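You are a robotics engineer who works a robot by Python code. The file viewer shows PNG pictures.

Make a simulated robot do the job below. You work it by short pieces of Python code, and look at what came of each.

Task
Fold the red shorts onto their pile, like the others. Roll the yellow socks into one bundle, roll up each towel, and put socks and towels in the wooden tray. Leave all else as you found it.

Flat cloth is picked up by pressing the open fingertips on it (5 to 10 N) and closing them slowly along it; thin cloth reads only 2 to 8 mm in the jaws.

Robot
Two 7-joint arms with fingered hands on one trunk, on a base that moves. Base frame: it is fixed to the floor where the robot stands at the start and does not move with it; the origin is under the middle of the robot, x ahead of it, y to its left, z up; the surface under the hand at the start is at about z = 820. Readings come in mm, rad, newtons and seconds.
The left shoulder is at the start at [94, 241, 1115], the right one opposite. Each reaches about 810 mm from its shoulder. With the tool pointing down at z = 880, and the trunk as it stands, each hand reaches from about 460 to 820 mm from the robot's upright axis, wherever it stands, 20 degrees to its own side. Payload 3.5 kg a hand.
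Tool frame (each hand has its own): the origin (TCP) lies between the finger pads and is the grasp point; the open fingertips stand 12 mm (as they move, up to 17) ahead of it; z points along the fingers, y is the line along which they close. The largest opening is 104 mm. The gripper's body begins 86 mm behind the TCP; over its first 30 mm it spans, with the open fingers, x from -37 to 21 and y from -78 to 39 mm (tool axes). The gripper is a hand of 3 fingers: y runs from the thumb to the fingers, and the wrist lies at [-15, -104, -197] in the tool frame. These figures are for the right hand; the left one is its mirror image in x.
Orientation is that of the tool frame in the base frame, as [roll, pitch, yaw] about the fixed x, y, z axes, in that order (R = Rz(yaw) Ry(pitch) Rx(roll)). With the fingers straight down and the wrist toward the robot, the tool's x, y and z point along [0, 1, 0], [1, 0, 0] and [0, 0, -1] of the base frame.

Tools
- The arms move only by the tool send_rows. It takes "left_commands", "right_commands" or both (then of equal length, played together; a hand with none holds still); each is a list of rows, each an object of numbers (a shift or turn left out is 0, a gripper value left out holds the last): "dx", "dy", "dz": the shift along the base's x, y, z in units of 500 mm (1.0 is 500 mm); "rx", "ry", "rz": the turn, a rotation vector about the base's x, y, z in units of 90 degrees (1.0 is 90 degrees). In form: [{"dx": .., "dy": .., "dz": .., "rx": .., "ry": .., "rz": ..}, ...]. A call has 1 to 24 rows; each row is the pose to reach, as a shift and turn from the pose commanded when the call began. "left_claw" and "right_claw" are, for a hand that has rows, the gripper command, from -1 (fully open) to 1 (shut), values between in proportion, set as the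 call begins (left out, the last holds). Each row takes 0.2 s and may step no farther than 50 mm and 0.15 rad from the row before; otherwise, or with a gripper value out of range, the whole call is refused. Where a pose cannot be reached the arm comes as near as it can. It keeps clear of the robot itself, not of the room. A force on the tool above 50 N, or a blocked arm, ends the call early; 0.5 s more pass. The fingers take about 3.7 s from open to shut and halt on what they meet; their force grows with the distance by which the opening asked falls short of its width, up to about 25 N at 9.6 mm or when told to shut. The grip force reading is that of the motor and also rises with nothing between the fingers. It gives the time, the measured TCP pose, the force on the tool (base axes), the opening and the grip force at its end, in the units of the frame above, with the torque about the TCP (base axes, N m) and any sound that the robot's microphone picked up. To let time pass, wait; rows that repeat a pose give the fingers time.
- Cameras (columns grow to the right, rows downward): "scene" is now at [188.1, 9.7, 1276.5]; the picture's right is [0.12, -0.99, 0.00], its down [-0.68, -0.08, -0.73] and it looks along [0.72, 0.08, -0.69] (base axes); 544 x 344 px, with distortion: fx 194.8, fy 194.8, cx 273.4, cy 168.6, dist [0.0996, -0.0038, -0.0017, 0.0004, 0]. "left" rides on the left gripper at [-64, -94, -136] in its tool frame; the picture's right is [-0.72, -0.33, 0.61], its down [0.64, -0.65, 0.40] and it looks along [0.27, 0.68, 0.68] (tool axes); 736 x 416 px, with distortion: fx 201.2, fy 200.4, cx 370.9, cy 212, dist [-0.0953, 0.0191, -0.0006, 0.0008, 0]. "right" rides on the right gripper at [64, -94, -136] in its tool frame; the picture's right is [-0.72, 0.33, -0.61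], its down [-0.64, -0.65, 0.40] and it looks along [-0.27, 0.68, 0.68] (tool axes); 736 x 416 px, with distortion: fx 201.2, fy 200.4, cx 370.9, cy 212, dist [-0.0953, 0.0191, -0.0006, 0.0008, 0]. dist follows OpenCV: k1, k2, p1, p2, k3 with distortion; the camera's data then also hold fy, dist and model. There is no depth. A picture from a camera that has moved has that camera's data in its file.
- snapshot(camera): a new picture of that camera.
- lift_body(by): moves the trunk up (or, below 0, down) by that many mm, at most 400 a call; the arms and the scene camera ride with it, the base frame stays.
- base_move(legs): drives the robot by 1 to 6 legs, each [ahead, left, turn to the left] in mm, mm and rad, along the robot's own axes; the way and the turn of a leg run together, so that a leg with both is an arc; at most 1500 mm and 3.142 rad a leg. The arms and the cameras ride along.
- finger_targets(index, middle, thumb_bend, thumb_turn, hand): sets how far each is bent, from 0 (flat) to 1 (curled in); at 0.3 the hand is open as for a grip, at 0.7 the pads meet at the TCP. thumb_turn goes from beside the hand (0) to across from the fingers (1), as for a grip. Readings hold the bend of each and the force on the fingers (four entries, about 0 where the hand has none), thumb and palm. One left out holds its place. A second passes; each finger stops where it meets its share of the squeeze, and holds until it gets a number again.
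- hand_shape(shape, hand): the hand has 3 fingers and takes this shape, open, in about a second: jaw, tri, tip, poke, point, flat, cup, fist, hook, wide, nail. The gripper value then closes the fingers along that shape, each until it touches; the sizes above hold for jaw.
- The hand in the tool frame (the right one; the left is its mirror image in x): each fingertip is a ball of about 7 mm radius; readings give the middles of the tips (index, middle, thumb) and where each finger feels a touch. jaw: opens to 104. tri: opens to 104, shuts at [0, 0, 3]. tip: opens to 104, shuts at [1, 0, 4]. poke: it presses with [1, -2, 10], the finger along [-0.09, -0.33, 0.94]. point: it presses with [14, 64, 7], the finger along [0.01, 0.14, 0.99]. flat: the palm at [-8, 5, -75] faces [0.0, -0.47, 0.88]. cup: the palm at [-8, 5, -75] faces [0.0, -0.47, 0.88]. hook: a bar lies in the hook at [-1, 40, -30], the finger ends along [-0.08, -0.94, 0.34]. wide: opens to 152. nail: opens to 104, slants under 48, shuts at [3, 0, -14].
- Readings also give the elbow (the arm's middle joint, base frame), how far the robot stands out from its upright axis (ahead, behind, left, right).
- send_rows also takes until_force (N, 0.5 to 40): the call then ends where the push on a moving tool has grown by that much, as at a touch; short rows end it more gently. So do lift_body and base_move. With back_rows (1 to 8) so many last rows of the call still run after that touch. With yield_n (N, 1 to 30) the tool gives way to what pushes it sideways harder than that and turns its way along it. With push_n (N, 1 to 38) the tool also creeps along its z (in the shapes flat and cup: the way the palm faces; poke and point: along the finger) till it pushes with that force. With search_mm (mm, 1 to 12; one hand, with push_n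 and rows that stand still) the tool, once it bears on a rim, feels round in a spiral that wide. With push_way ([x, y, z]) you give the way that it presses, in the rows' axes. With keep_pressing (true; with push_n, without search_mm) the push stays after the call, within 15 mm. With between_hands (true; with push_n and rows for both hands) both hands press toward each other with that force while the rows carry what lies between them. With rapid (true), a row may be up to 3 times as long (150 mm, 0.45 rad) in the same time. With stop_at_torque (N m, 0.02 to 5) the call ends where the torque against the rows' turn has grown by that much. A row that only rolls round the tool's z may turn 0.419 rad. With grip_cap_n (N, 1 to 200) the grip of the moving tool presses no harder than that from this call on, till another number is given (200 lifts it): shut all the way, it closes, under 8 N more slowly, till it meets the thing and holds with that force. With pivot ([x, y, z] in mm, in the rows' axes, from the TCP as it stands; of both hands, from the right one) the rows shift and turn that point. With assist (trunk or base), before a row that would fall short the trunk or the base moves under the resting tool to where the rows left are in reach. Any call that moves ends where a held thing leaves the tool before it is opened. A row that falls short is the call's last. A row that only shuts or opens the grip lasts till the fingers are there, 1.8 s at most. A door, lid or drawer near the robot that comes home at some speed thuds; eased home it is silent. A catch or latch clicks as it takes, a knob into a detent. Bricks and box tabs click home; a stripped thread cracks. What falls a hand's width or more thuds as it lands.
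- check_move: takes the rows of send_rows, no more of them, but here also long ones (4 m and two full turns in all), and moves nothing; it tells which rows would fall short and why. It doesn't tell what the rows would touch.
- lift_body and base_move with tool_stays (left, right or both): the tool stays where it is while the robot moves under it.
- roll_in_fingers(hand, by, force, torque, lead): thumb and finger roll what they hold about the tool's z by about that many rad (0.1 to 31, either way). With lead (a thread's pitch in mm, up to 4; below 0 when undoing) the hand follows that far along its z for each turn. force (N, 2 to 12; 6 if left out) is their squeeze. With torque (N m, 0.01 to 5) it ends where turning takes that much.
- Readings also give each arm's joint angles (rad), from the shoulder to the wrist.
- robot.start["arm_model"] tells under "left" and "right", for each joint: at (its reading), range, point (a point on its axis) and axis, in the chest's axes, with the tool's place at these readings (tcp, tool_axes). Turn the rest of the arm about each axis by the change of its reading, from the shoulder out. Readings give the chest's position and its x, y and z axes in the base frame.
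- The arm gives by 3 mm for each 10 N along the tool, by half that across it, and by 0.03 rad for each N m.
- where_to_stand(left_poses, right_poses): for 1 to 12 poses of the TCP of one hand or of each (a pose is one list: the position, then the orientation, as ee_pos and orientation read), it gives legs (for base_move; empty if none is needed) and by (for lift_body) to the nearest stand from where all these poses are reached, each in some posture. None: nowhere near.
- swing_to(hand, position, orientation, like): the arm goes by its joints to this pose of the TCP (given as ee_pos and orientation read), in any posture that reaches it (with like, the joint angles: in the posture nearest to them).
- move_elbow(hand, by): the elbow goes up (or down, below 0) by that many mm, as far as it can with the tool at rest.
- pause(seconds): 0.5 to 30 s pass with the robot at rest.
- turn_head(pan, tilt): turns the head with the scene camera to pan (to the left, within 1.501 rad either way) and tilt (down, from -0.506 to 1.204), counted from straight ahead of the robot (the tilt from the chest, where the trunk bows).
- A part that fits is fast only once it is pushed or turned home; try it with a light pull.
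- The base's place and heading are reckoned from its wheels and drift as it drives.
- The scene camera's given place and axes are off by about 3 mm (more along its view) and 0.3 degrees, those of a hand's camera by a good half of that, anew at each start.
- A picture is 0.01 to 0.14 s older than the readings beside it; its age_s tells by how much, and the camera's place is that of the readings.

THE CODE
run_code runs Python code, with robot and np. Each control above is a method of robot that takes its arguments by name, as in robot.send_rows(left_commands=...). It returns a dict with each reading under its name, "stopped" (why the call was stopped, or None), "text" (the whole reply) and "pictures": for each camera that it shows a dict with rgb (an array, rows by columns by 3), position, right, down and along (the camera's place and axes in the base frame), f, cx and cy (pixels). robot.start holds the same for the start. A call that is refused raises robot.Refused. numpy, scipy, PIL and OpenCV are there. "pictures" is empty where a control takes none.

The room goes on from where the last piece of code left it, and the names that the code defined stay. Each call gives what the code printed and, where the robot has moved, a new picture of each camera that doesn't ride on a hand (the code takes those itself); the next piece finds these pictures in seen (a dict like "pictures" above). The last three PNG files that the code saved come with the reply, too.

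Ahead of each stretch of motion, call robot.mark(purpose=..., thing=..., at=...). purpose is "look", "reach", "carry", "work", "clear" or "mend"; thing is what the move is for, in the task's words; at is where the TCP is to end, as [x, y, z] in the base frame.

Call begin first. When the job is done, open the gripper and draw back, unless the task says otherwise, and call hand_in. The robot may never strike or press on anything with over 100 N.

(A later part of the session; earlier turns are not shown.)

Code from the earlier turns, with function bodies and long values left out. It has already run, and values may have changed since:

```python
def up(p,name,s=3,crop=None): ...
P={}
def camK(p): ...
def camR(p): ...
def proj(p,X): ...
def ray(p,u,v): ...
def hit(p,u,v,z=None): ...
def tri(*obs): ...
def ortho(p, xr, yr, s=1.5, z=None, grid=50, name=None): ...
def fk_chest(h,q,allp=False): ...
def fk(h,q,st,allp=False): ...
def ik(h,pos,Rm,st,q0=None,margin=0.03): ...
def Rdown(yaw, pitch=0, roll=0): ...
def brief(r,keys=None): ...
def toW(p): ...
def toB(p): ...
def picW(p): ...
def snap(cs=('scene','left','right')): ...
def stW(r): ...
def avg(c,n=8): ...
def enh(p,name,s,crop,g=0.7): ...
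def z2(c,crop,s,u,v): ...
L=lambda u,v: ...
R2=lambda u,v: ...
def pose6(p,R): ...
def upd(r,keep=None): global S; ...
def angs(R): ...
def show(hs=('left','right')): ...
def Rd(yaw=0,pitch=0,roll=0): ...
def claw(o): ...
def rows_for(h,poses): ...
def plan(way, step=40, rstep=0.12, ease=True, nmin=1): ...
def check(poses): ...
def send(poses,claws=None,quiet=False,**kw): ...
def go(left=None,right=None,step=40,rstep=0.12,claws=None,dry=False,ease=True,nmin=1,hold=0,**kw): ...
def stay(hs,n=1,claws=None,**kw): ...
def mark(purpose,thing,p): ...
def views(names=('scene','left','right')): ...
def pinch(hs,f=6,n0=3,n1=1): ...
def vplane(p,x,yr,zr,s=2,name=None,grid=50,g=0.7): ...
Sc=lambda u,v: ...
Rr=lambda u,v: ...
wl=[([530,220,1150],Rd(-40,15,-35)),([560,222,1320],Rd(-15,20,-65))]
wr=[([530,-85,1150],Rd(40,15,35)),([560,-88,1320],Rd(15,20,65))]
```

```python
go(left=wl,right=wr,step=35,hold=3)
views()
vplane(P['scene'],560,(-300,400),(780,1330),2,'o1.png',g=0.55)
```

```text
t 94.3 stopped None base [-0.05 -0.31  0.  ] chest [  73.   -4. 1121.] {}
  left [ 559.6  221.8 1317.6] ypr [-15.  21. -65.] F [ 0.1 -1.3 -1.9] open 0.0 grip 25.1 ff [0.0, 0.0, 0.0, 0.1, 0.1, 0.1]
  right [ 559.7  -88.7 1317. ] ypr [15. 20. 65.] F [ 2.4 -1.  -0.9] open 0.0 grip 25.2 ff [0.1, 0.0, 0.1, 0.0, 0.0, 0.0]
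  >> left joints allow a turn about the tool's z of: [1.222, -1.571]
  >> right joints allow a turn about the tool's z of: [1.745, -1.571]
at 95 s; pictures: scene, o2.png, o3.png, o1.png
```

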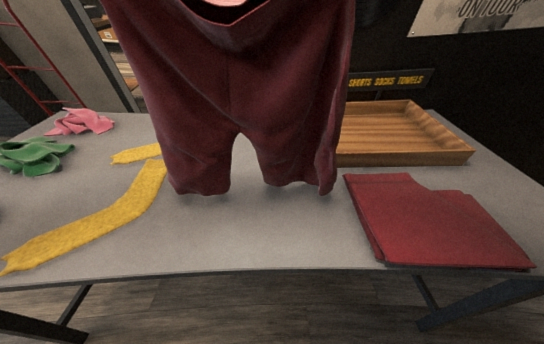

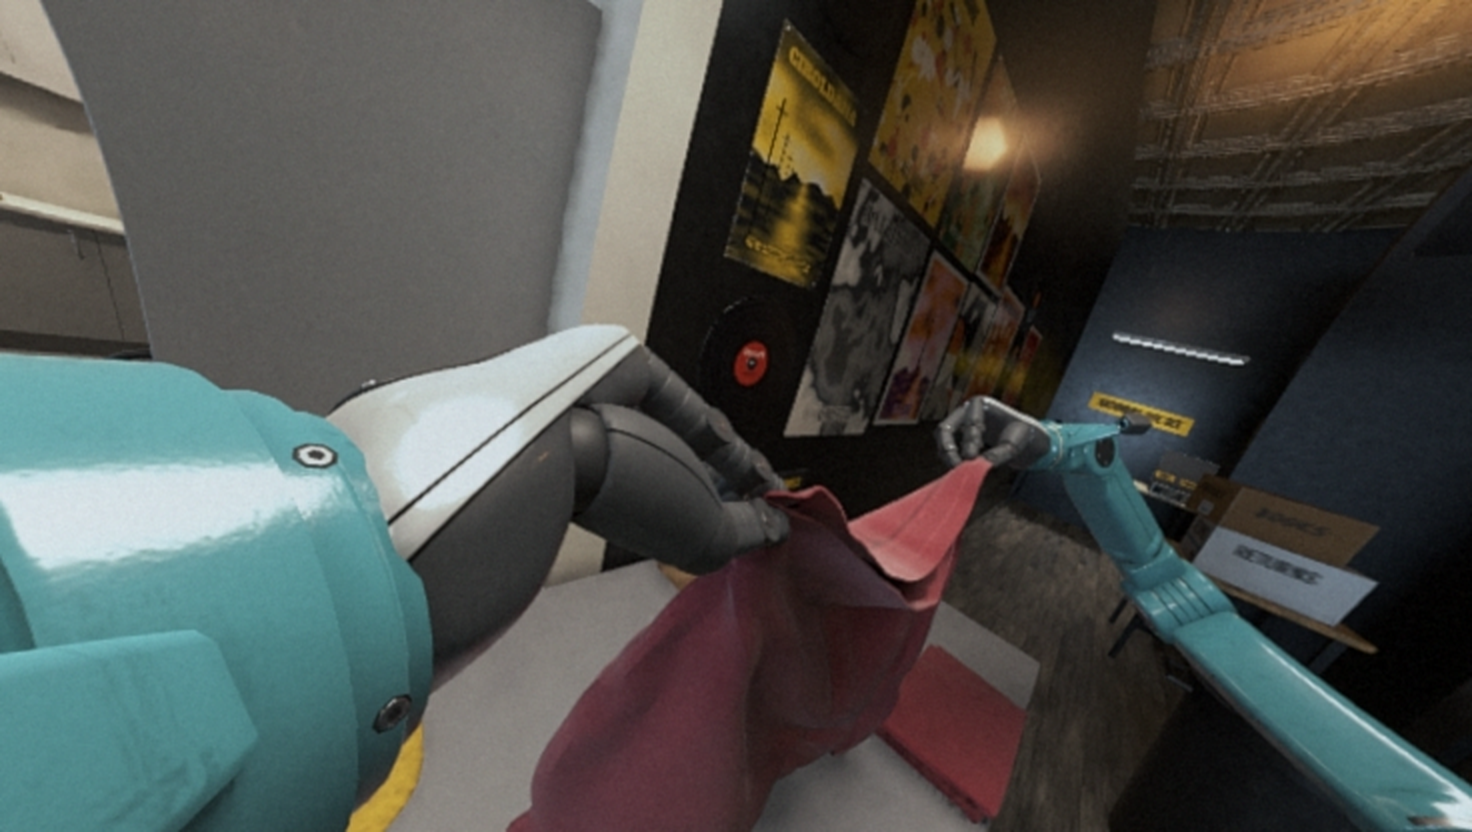

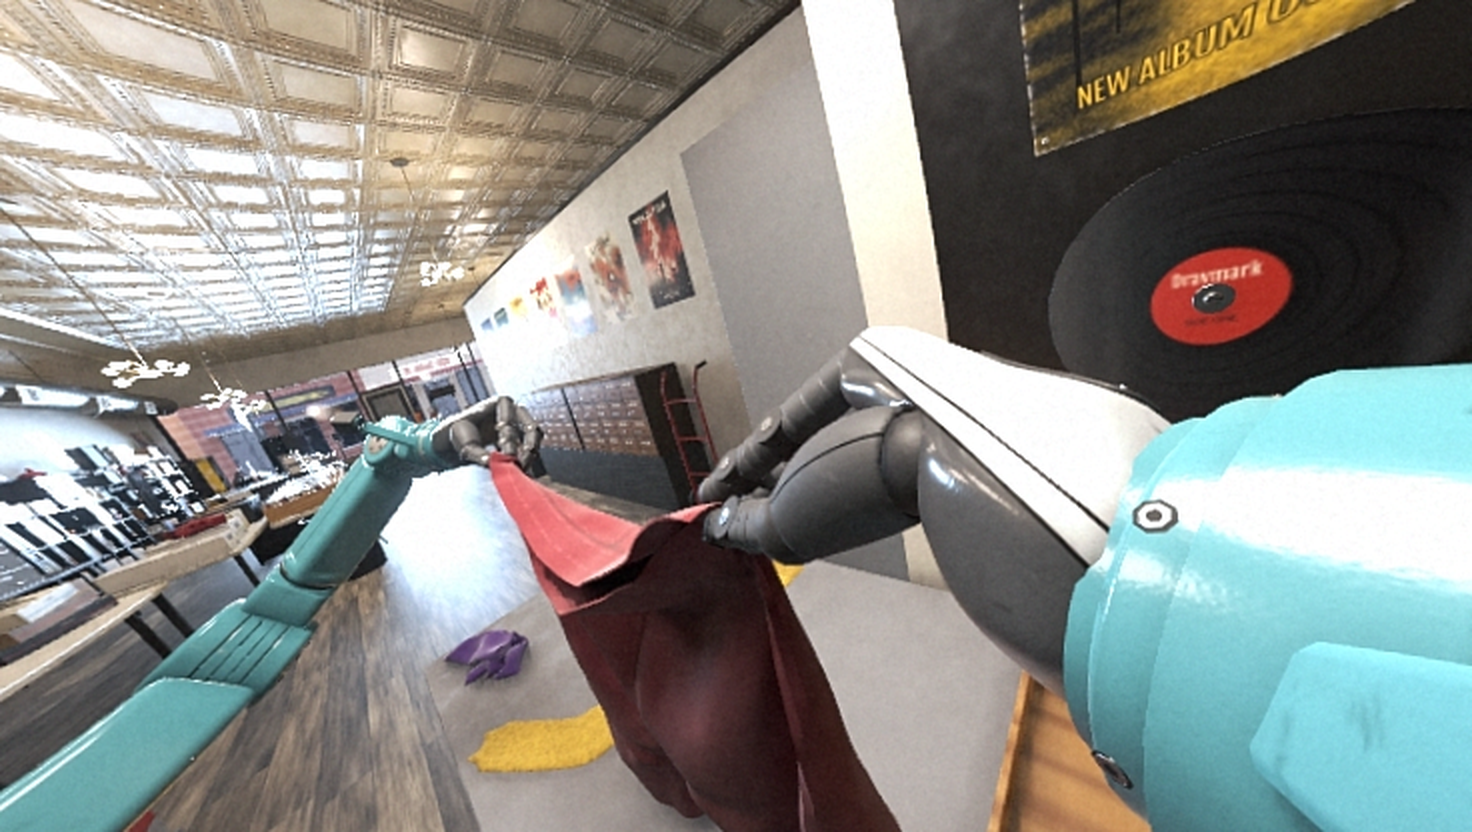

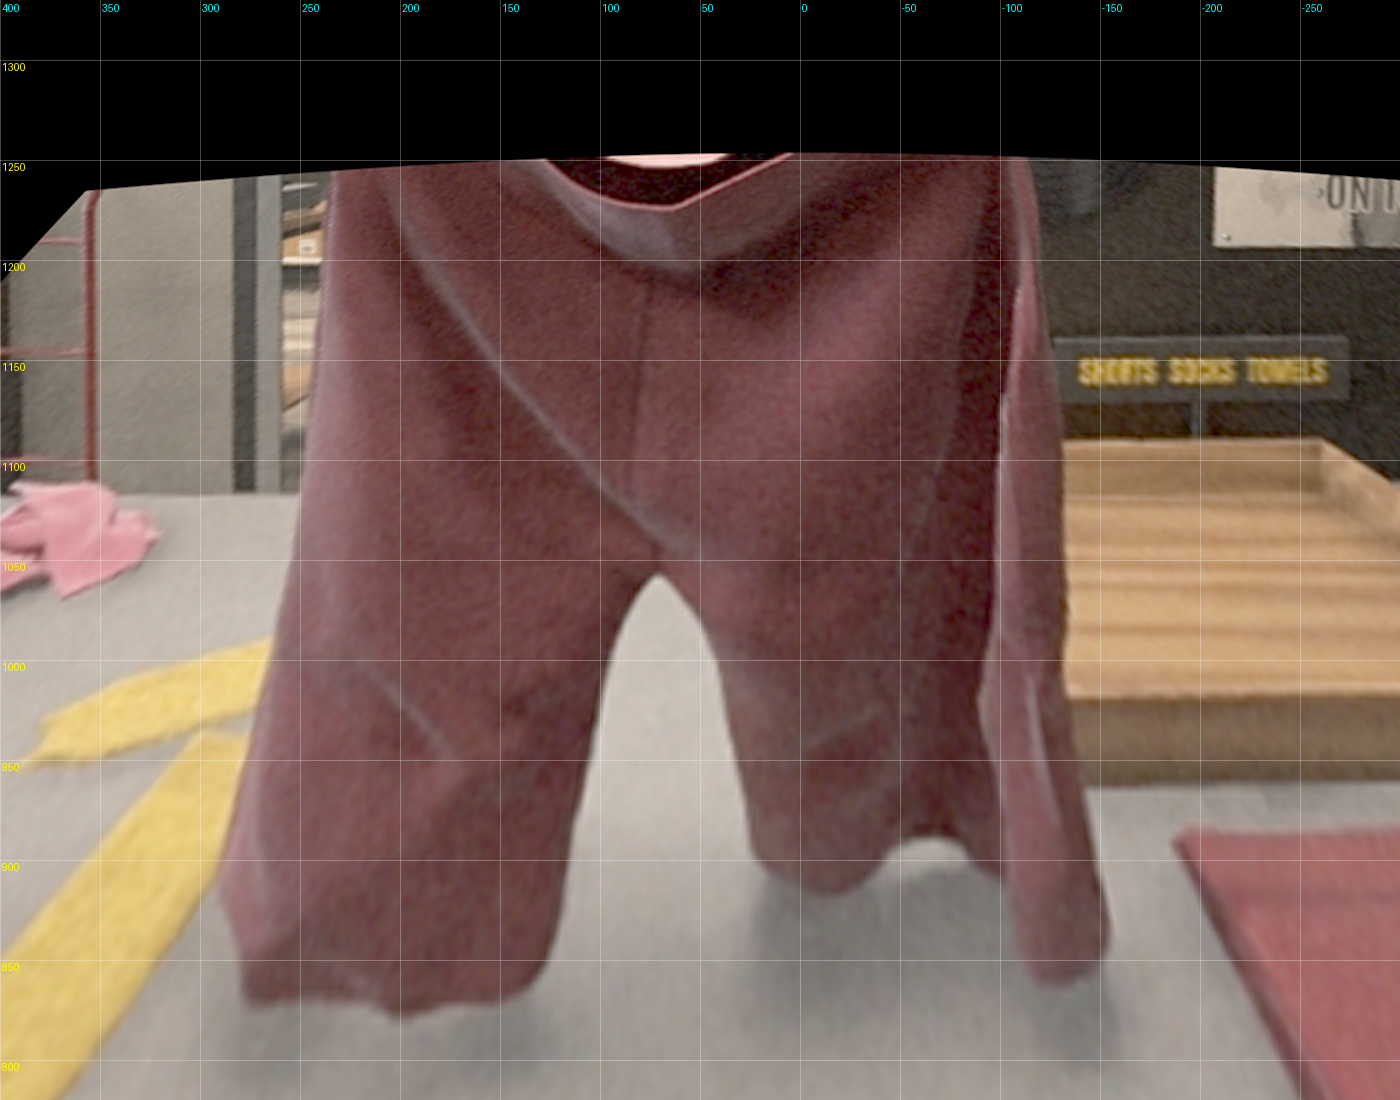

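```python
def sym(x,yc,half,z,yaw,pitch,roll):
    return ([x,yc+half,z],Rd(-yaw,pitch,-roll)),([x,yc-half,z],Rd(yaw,pitch,roll))
def syms(L):
    a=[sym(*l) for l in L]; return dict(left=[x[0] for x in a],right=[x[1] for x in a])
for x in (740,780,810):
    _=go(**syms([(680,95,172,1310,5,45,55),(x,100,174,1285,0,62,45)]),dry=True)
_=go(**syms([(680,95,172,1310,5,45,55),(790,100,174,1285,0,62,45),(760,100,174,1200,5,52,45),(590,95,172,1020,30,22,35),(425,90,165,862,62,10,10)]),dry=True,rstep=0.13)
```

```text
9 rows: every row is in reach
left fingertips at the last pose, as now bent (base frame): [[1057.0, -102.0, 1285.0], [1049.0, -88.0, 1278.0], [1052.0, -102.0, 1272.0]]
right fingertips at the last pose, as now bent (base frame): [[1387.0, -157.0, 1284.0], [1404.0, -146.0, 1280.0], [1395.0, -158.0, 1271.0]]
9 rows: every row is in reach
left fingertips at the last pose, as now bent (base frame): [[1064.0, -62.0, 1285.0], [1055.0, -49.0, 1278.0], [1059.0, -63.0, 1272.0]]
right fingertips at the last pose, as now bent (base frame): [[1394.0, -118.0, 1284.0], [1410.0, -107.0, 1280.0], [1401.0, -118.0, 1271.0]]
9 rows: left hand would fall short: row 8, 9 (row 8: the arm is stretched; short by 13.0 mm and 0.035 rad; no clear posture reaches the last pose from here; it does with the base 100.0 mm ahead and 0.0 to the left; it does with the tool turned by [0.052, 0.244, 0.471] rad about the base axes; with assist the robot looks for a place from which the rows are in reach)
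left fingertips at the last pose, as now bent (base frame): [[1069.0, -33.0, 1285.0], [1060.0, -19.0, 1278.0], [1064.0, -33.0, 1272.0]]
right fingertips at the last pose, as now bent (base frame): [[1399.0, -88.0, 1284.0], [1415.0, -77.0, 1280.0], [1406.0, -89.0, 1271.0]]
23 rows: every row is in reach
left fingertips at the last pose, as now bent (base frame): [[1020.0, -419.0, 858.0], [1016.0, -403.0, 853.0], [1007.0, -416.0, 855.0]]
right fingertips at the last pose, as now bent (base frame): [[1338.0, -473.0, 856.0], [1347.0, -455.0, 854.0], [1352.0, -472.0, 853.0]]
at 98 s; pictures: scene
```

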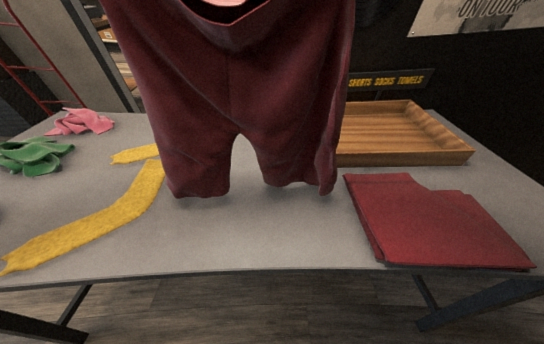

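```python
mark('work','the red shorts',[415,277,860])
go(**syms([(680,115,170,1315,5,45,55),(785,120,172,1285,0,62,45),(745,120,172,1190,5,52,45),(585,120,168,1020,30,22,35),(415,120,158,865,62,10,10)]),rstep=0.13)
views()
ortho(P['scene'],(340,900),(-250,450),2,name='o1.png',z=830)
```

```text
t 103.7 stopped None base [ 0.05 -0.3   0.  ] chest [  72.   -4. 1122.] {}
  left [413.9 278.7 863. ] ypr [-62.  10. -10.] F [ 1.7 -0.2  0.1] open 0.0 grip 24.8 ff [0.0, 0.1, 0.0, 0.0, 0.1, 0.0]
  right [414.6 -39.  861.7] ypr [62. 10. 10.] F [ 0.4  0.1 -0.3] open 0.0 grip 25.2 ff [0.0, 0.1, 0.1, 0.0, 0.1, 0.1]
  >> left joints allow a turn about the tool's z of: [2.793, -2.967]
  >> right joints allow a turn about the tool's z of: [2.443, -3.316]
at 104 s; pictures: scene, o2.png, o3.png, o1.png
```

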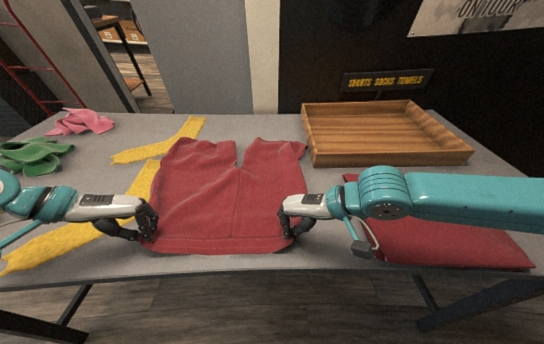

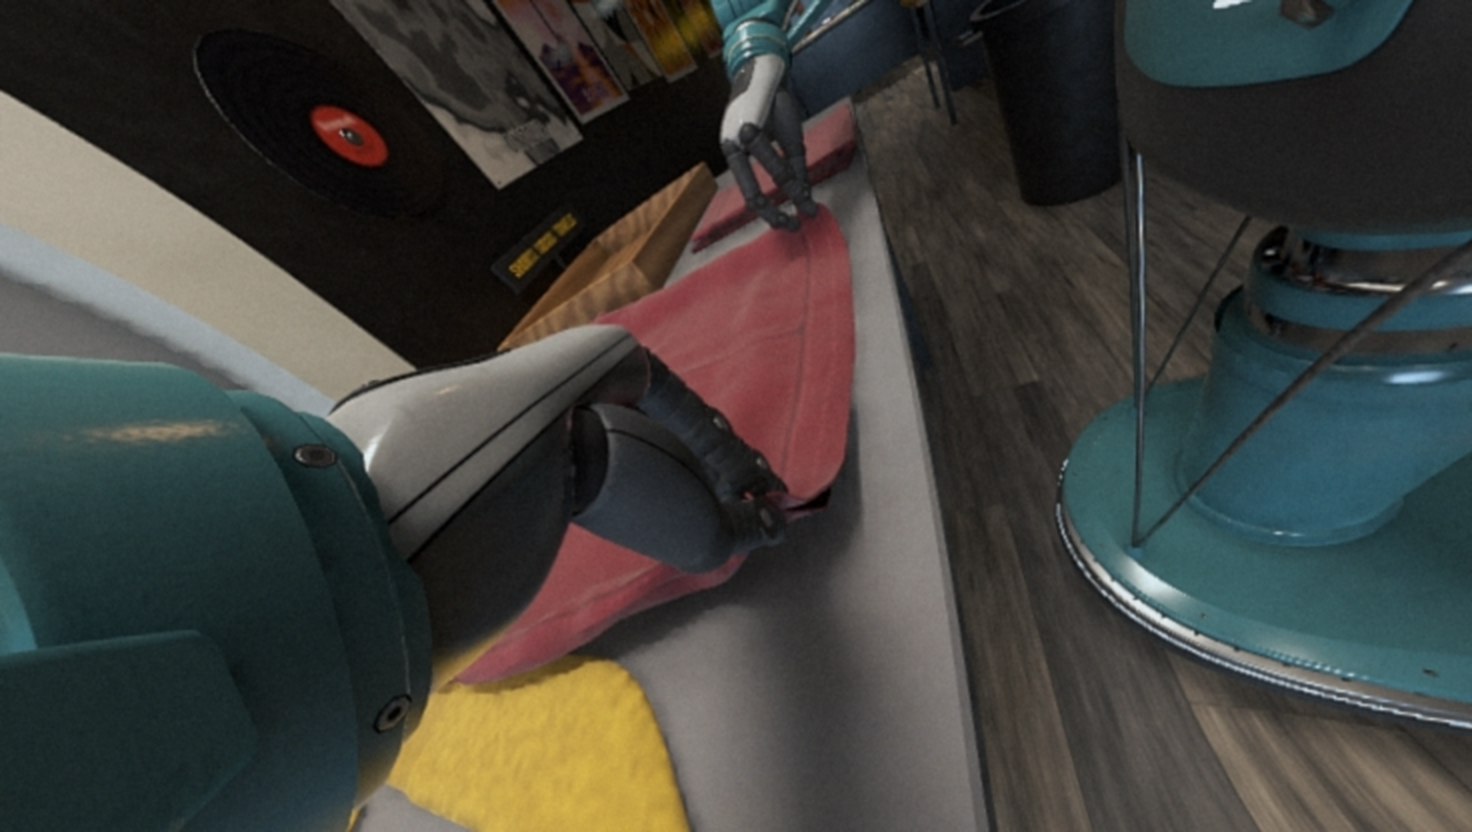

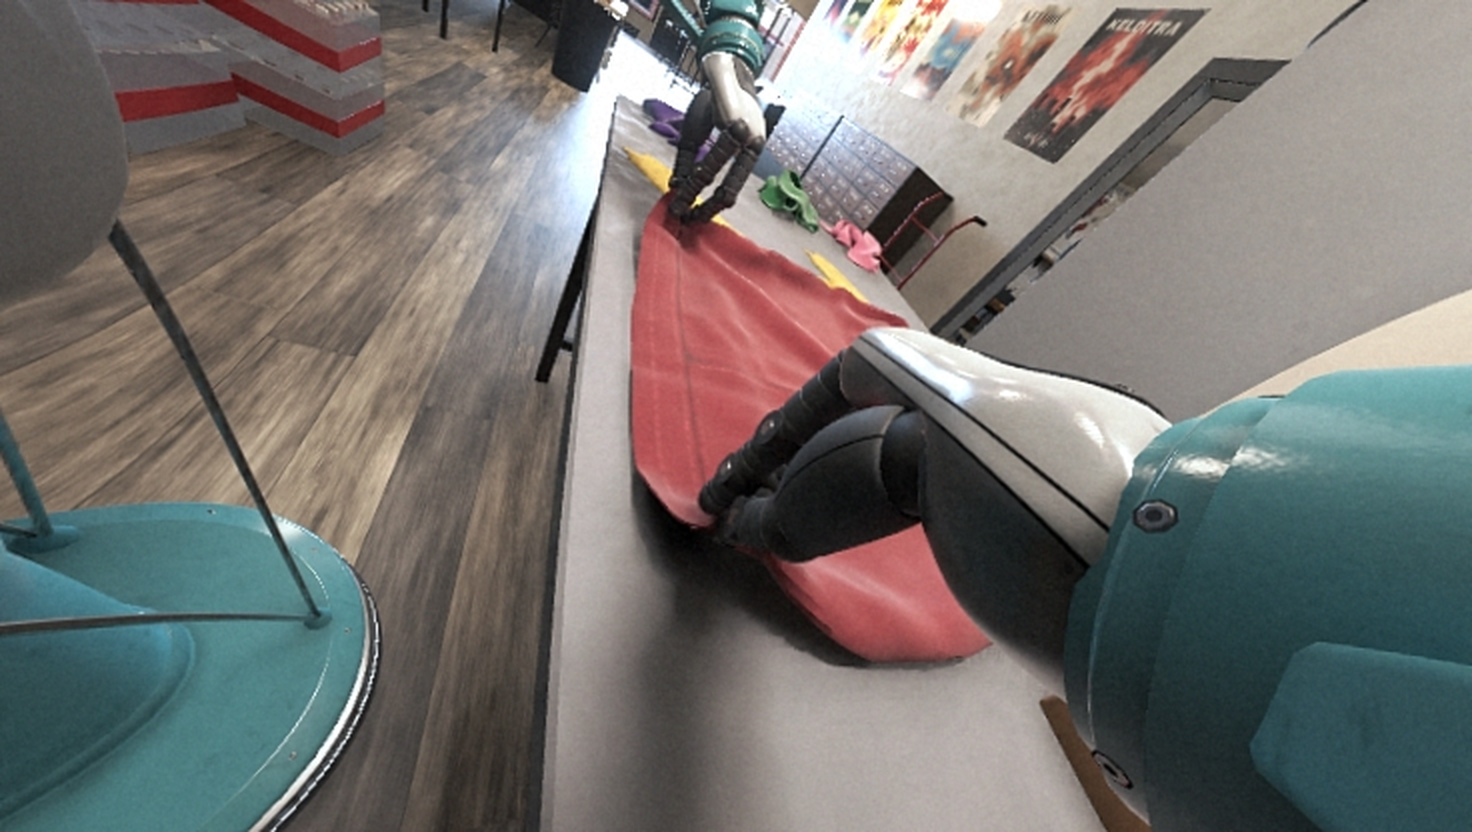

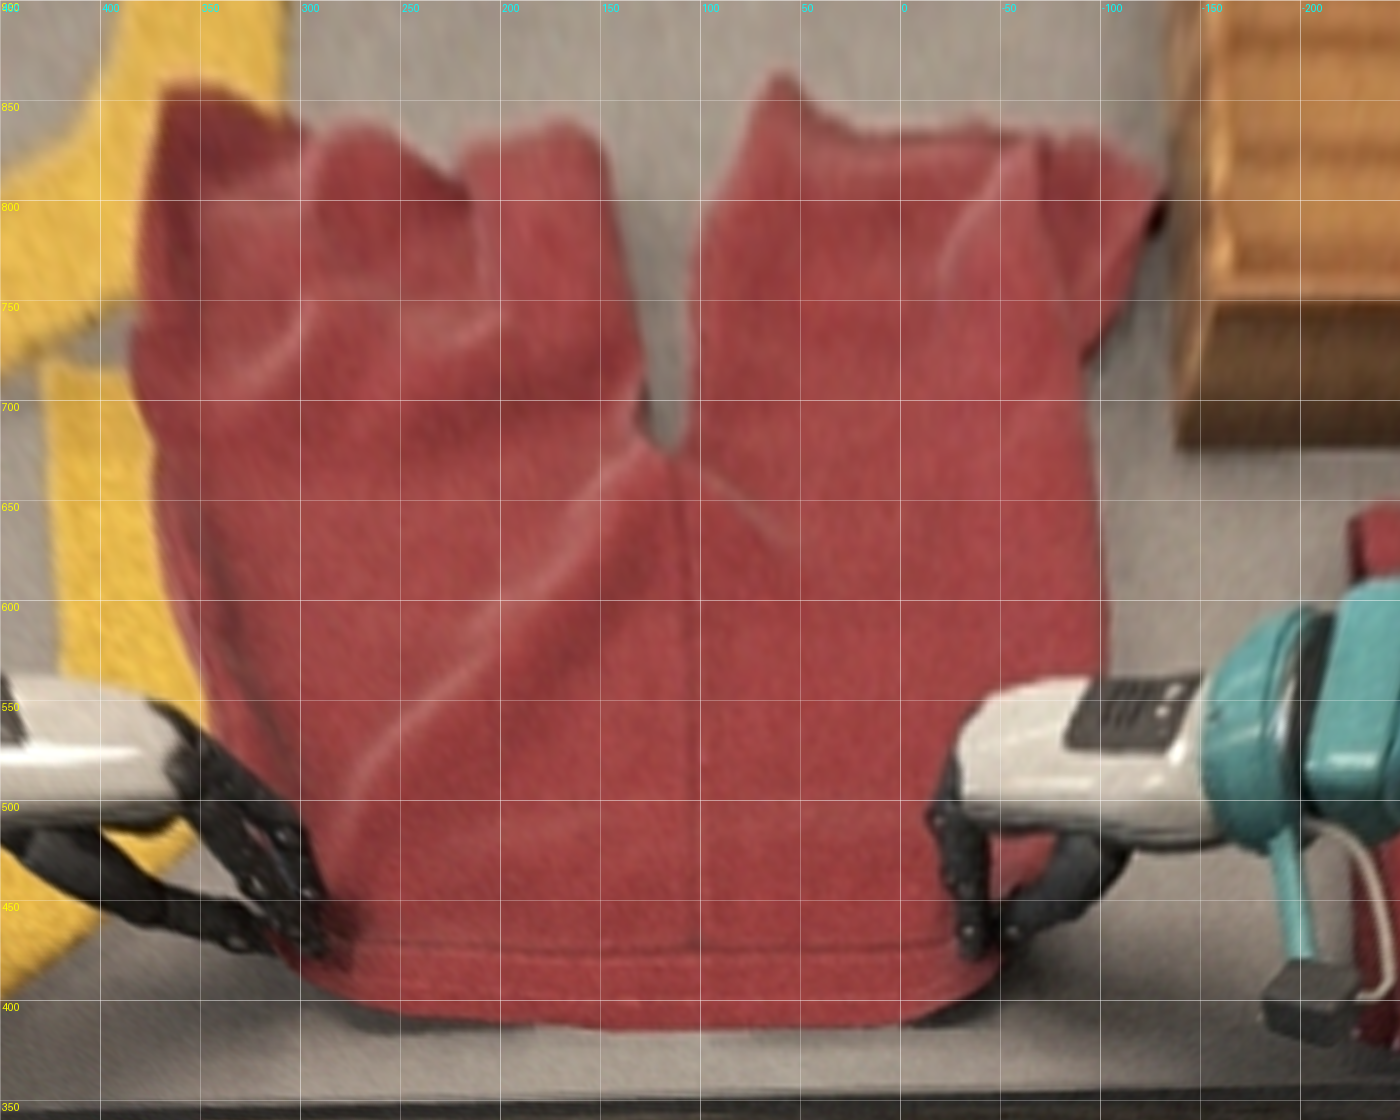

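```python
mark('clear','the red shorts',[420,-220,930])
go(right=[([412,-46,848],None)],step=20,quiet=True)
stay(['right'],2,claws={'right':44},quiet=True)
mark('work','the red shorts',[412,-48,862])
wl=[([413,255,915],Rd(-68,10,-5)),([411,200,965],Rd(-72,15)),([410,120,985],Rd(-75,20))]
wr=[([412,-62,885],None),([420,-150,930],Rd(60,8,5)),([430,-230,950],Rd(55,5,0))]
go(left=wl,right=wr,step=30)
snap(); ortho(P['scene'],(340,900),(-250,450),2,name='o1.png',z=830); up(P['right'],'o2.png',2)
```

```text
t 108.5 stopped None base [-0.05 -0.31  0.  ] chest [  72.   -3. 1121.] {}
  left [409.5 120.7 982.5] ypr [-76.  20.   0.] F [ 1.1 -0.6 -1.1] open 0.0 grip 24.9 ff [0.0, 0.0, 0.0, 0.0, 0.0, 0.0]
  right [ 429.  -231.   947.2] ypr [55.  5.  0.] F [ 0.1  0.1 -0.3] open 43.1 grip 0.1 ff [0.0, 0.1, 0.0, 0.1, 0.1, 0.0]
  >> left joints allow a turn about the tool's z of: [3.316, -0.524]
  >> right joints allow a turn about the tool's z of: [0.698, -3.316]
at 109 s; pictures: scene, o1.png, o2.png
```

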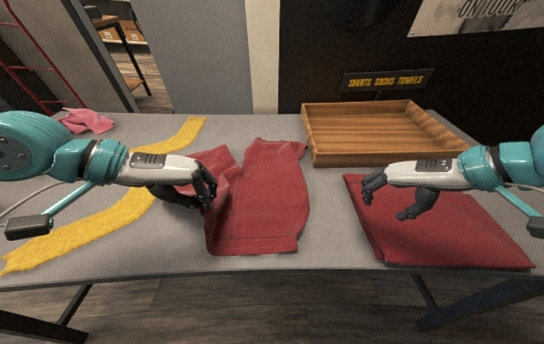

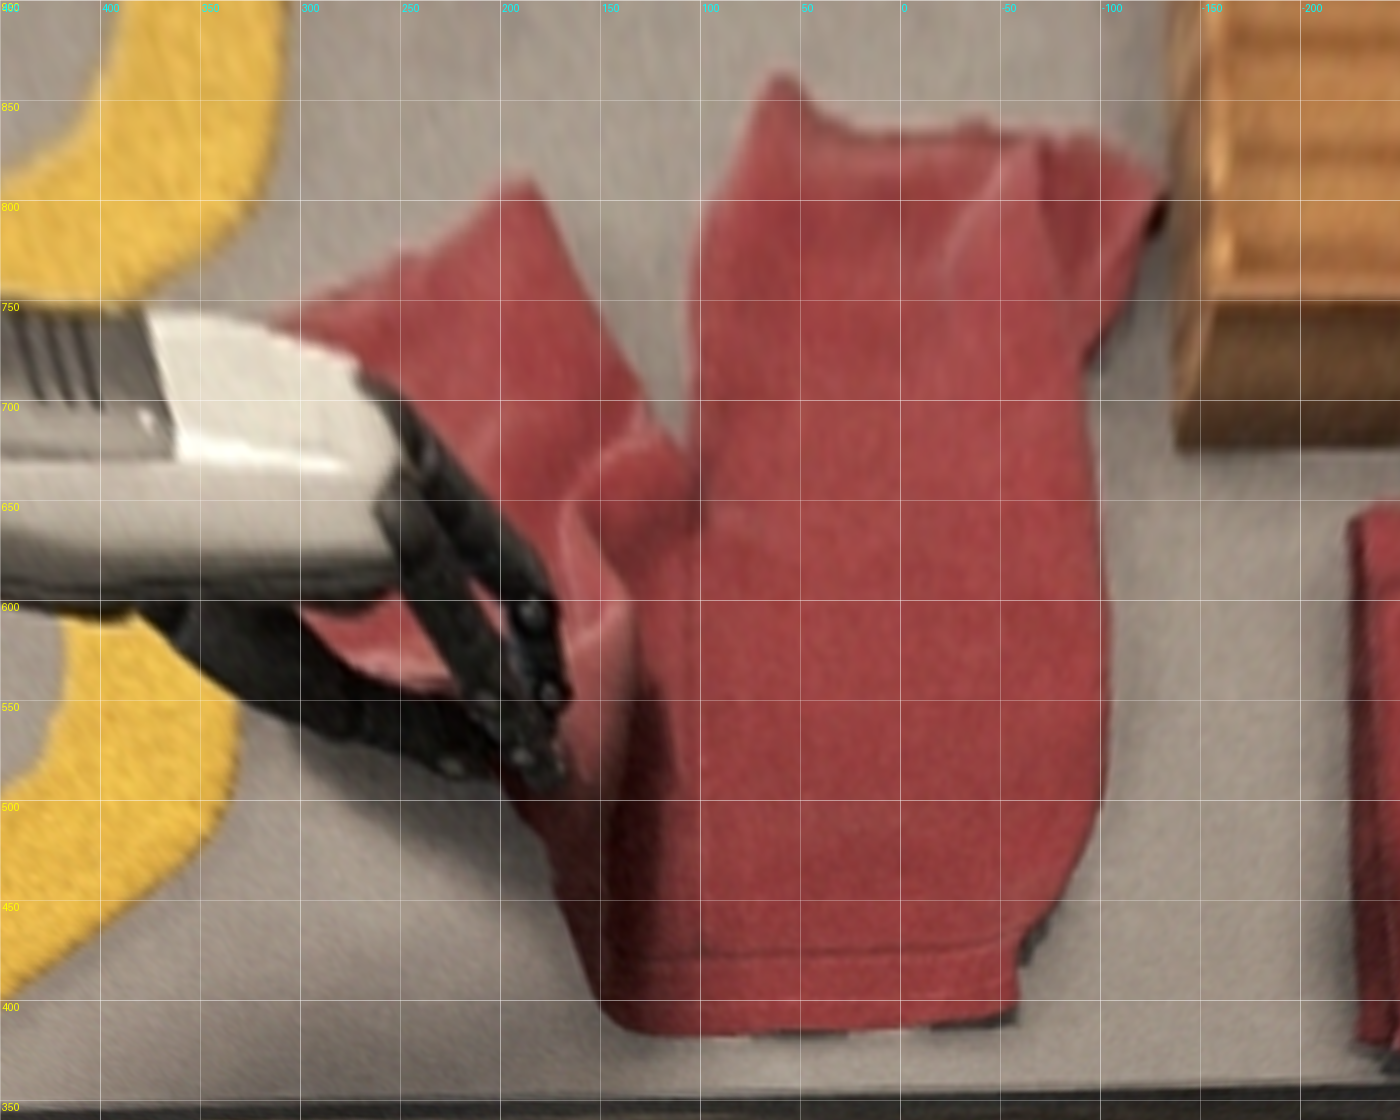

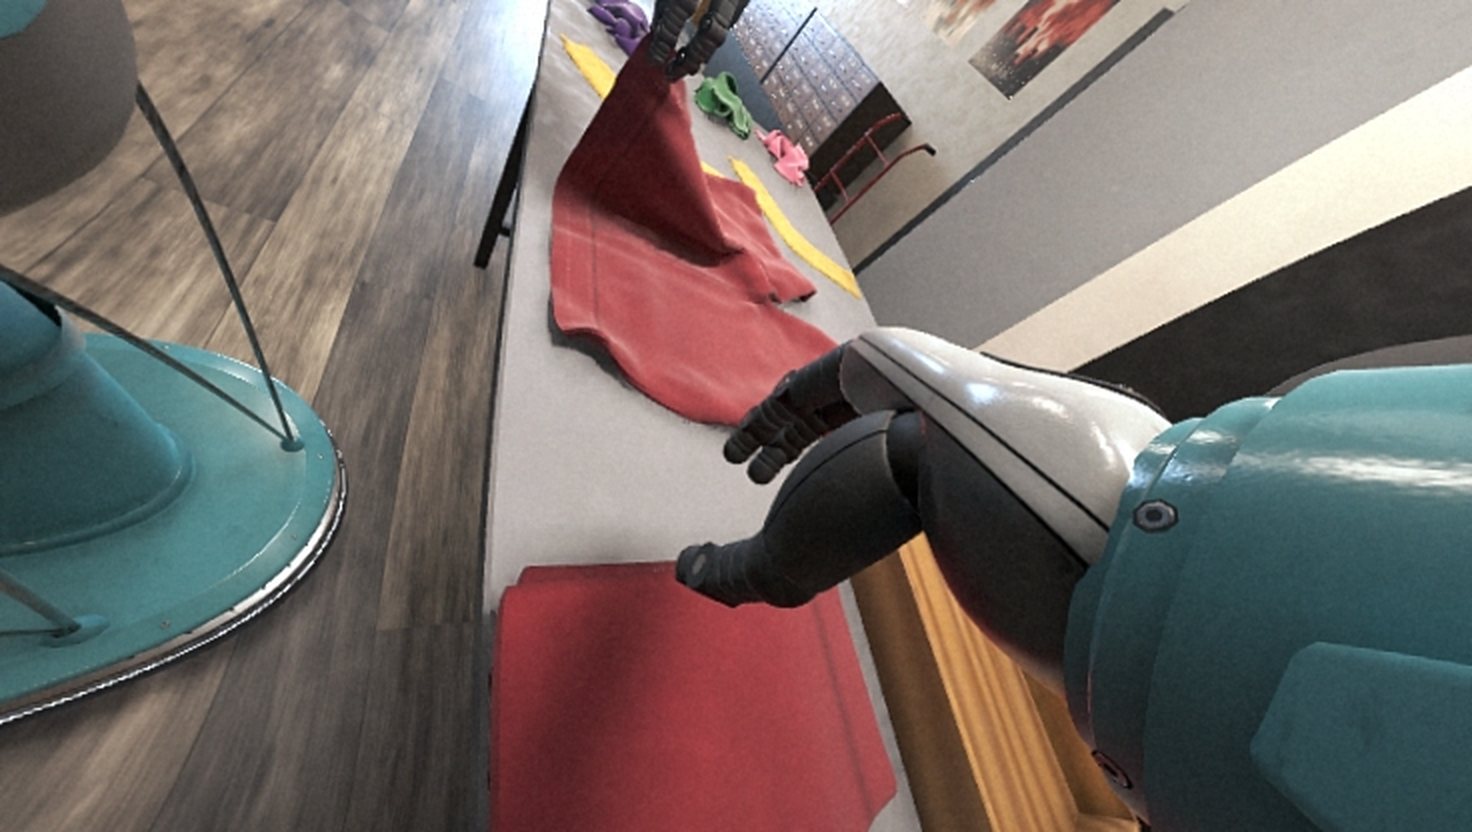

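```python
go(left=[([410,30,950],Rd(-76,27)),([410,-25,895],Rd(-76,30)),([410,-47,858],Rd(-76,30))],step=28)
for c in ['scene','left','right']: P[c]=avg(c,2)
ortho(P['scene'],(340,900),(-250,450),2,name='o1.png',z=830); up(P['right'],'o2.png',2); up(P['left'],'o3.png',2)
```

```text
t 111.1 stopped None base [-0.05 -0.31  0.  ] chest [  73.   -4. 1121.] {}
  left [409.5 -47.2 855.5] ypr [-76.  30.   0.] F [ 1.1 -0.2 -0.4] open 0.0 grip 24.7 ff [0.0, 0.0, 0.0, 0.1, 0.0, 0.1]
  >> left joints allow a turn about the tool's z of: [0.175, -1.92]
scene noise 2.443297922366621
left noise 2.983006506061873
right noise 3.9489792363433667
at 111 s; pictures: scene, o1.png, o2.png, o3.png
```

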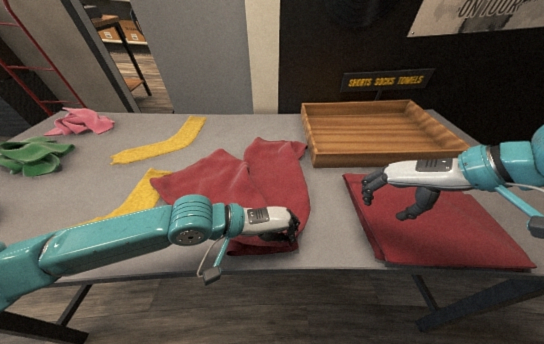

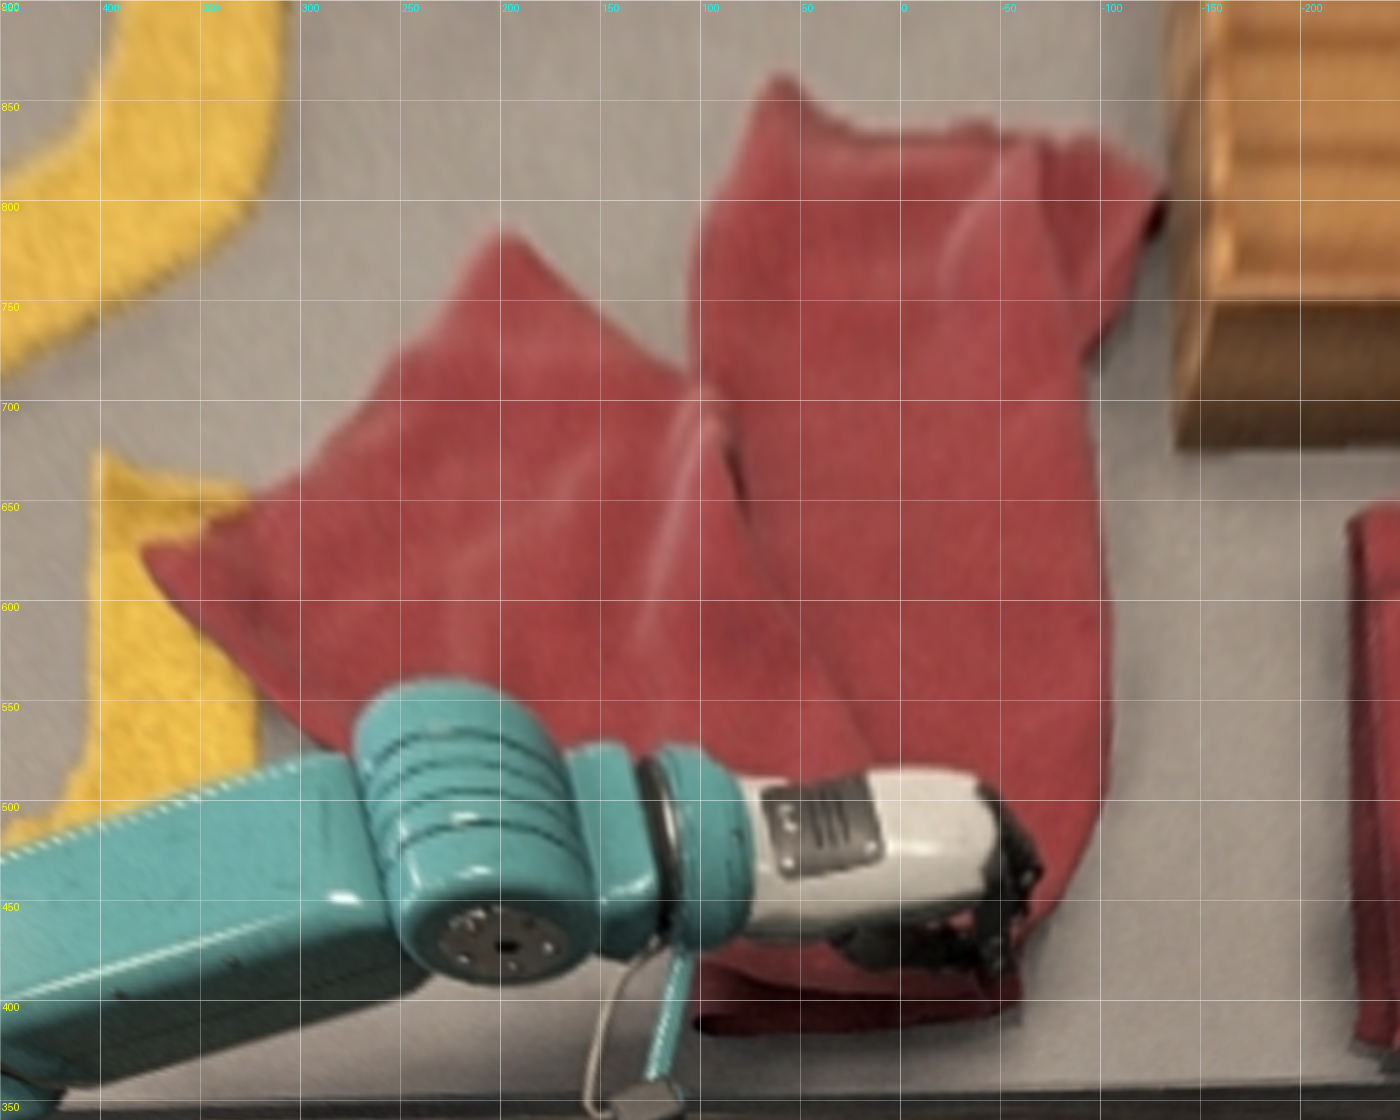

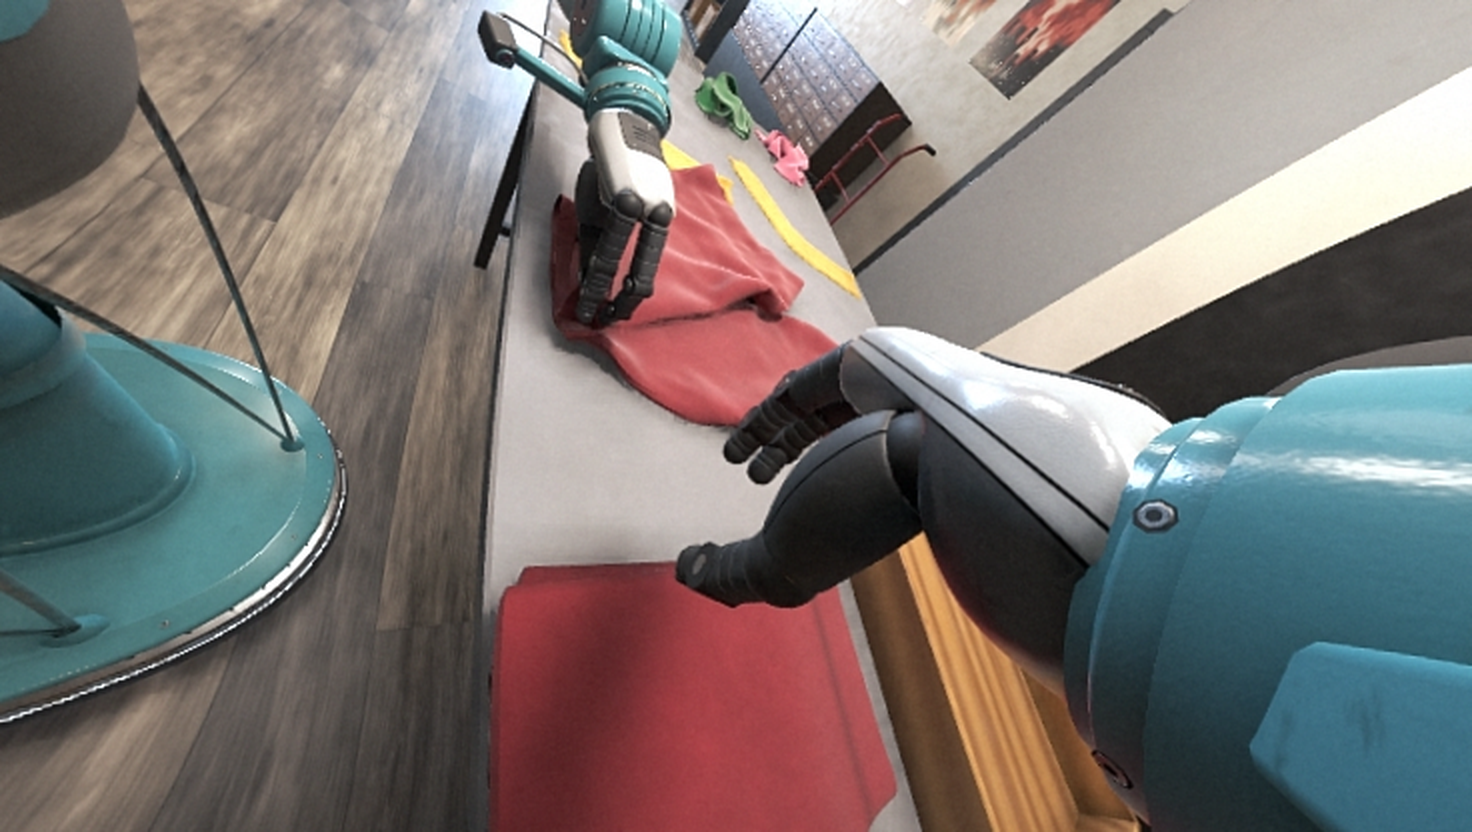

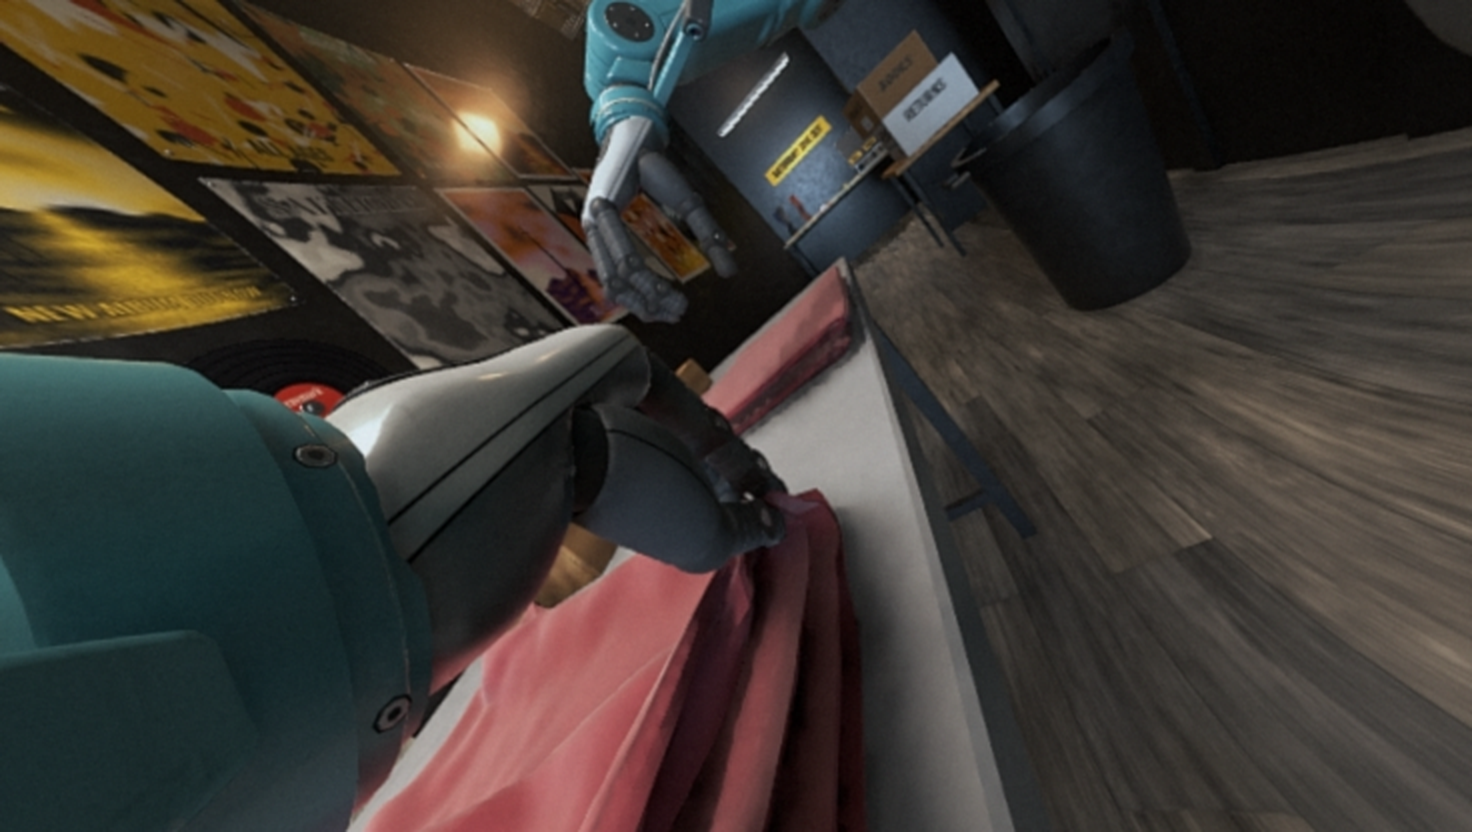

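```python
mark('clear','the red shorts',[415,110,915])
go(left=[([410,-47,852],Rd(-76,20))],claws={'left':34},hold=2,quiet=True)
mark('reach','the red shorts',[408,90,836])
go(left=[([412,-40,895],Rd(-72,15)),([415,50,925],Rd(-65,5)),([420,130,925],Rd(-60,0))],right=[([430,-215,950],None),([425,-160,940],Rd(58,3)),([420,-90,925],Rd(60,0))],step=35,claws={'left':56,'right':56})
for c in ['scene','left','right']: P[c]=avg(c,2)
ortho(P['scene'],(340,560),(-120,180),4,name='o1.png',z=835,grid=20); up(P['right'],'o2.png',2); up(P['left'],'o3.png',2)
```

```text
t 114.4 stopped None base [-0.05 -0.31  0.  ] chest [  72.   -4. 1121.] {}
  left [419.3 130.4 923.1] ypr [-60.   0.   0.] F [ 0.2 -0.5  0.5] open 53.9 grip 0.0 ff [0.1, 0.1, 0.0, 0.0, 0.0, 0.0]
  right [419.3 -90.7 921.8] ypr [60. -0.  0.] F [-0.4 -0.2  0.1] open 55.2 grip 0.0 ff [0.1, 0.1, 0.0, 0.0, 0.1, 0.1]
  >> left joints allow a turn about the tool's z of: [3.491, -2.967]
  >> right joints allow a turn about the tool's z of: [2.269, -3.491]
scene noise 2.439781762995896
left noise 2.7670228887959865
right noise 2.528680671683389
at 114 s; pictures: scene, o1.png, o2.png, o3.png
```

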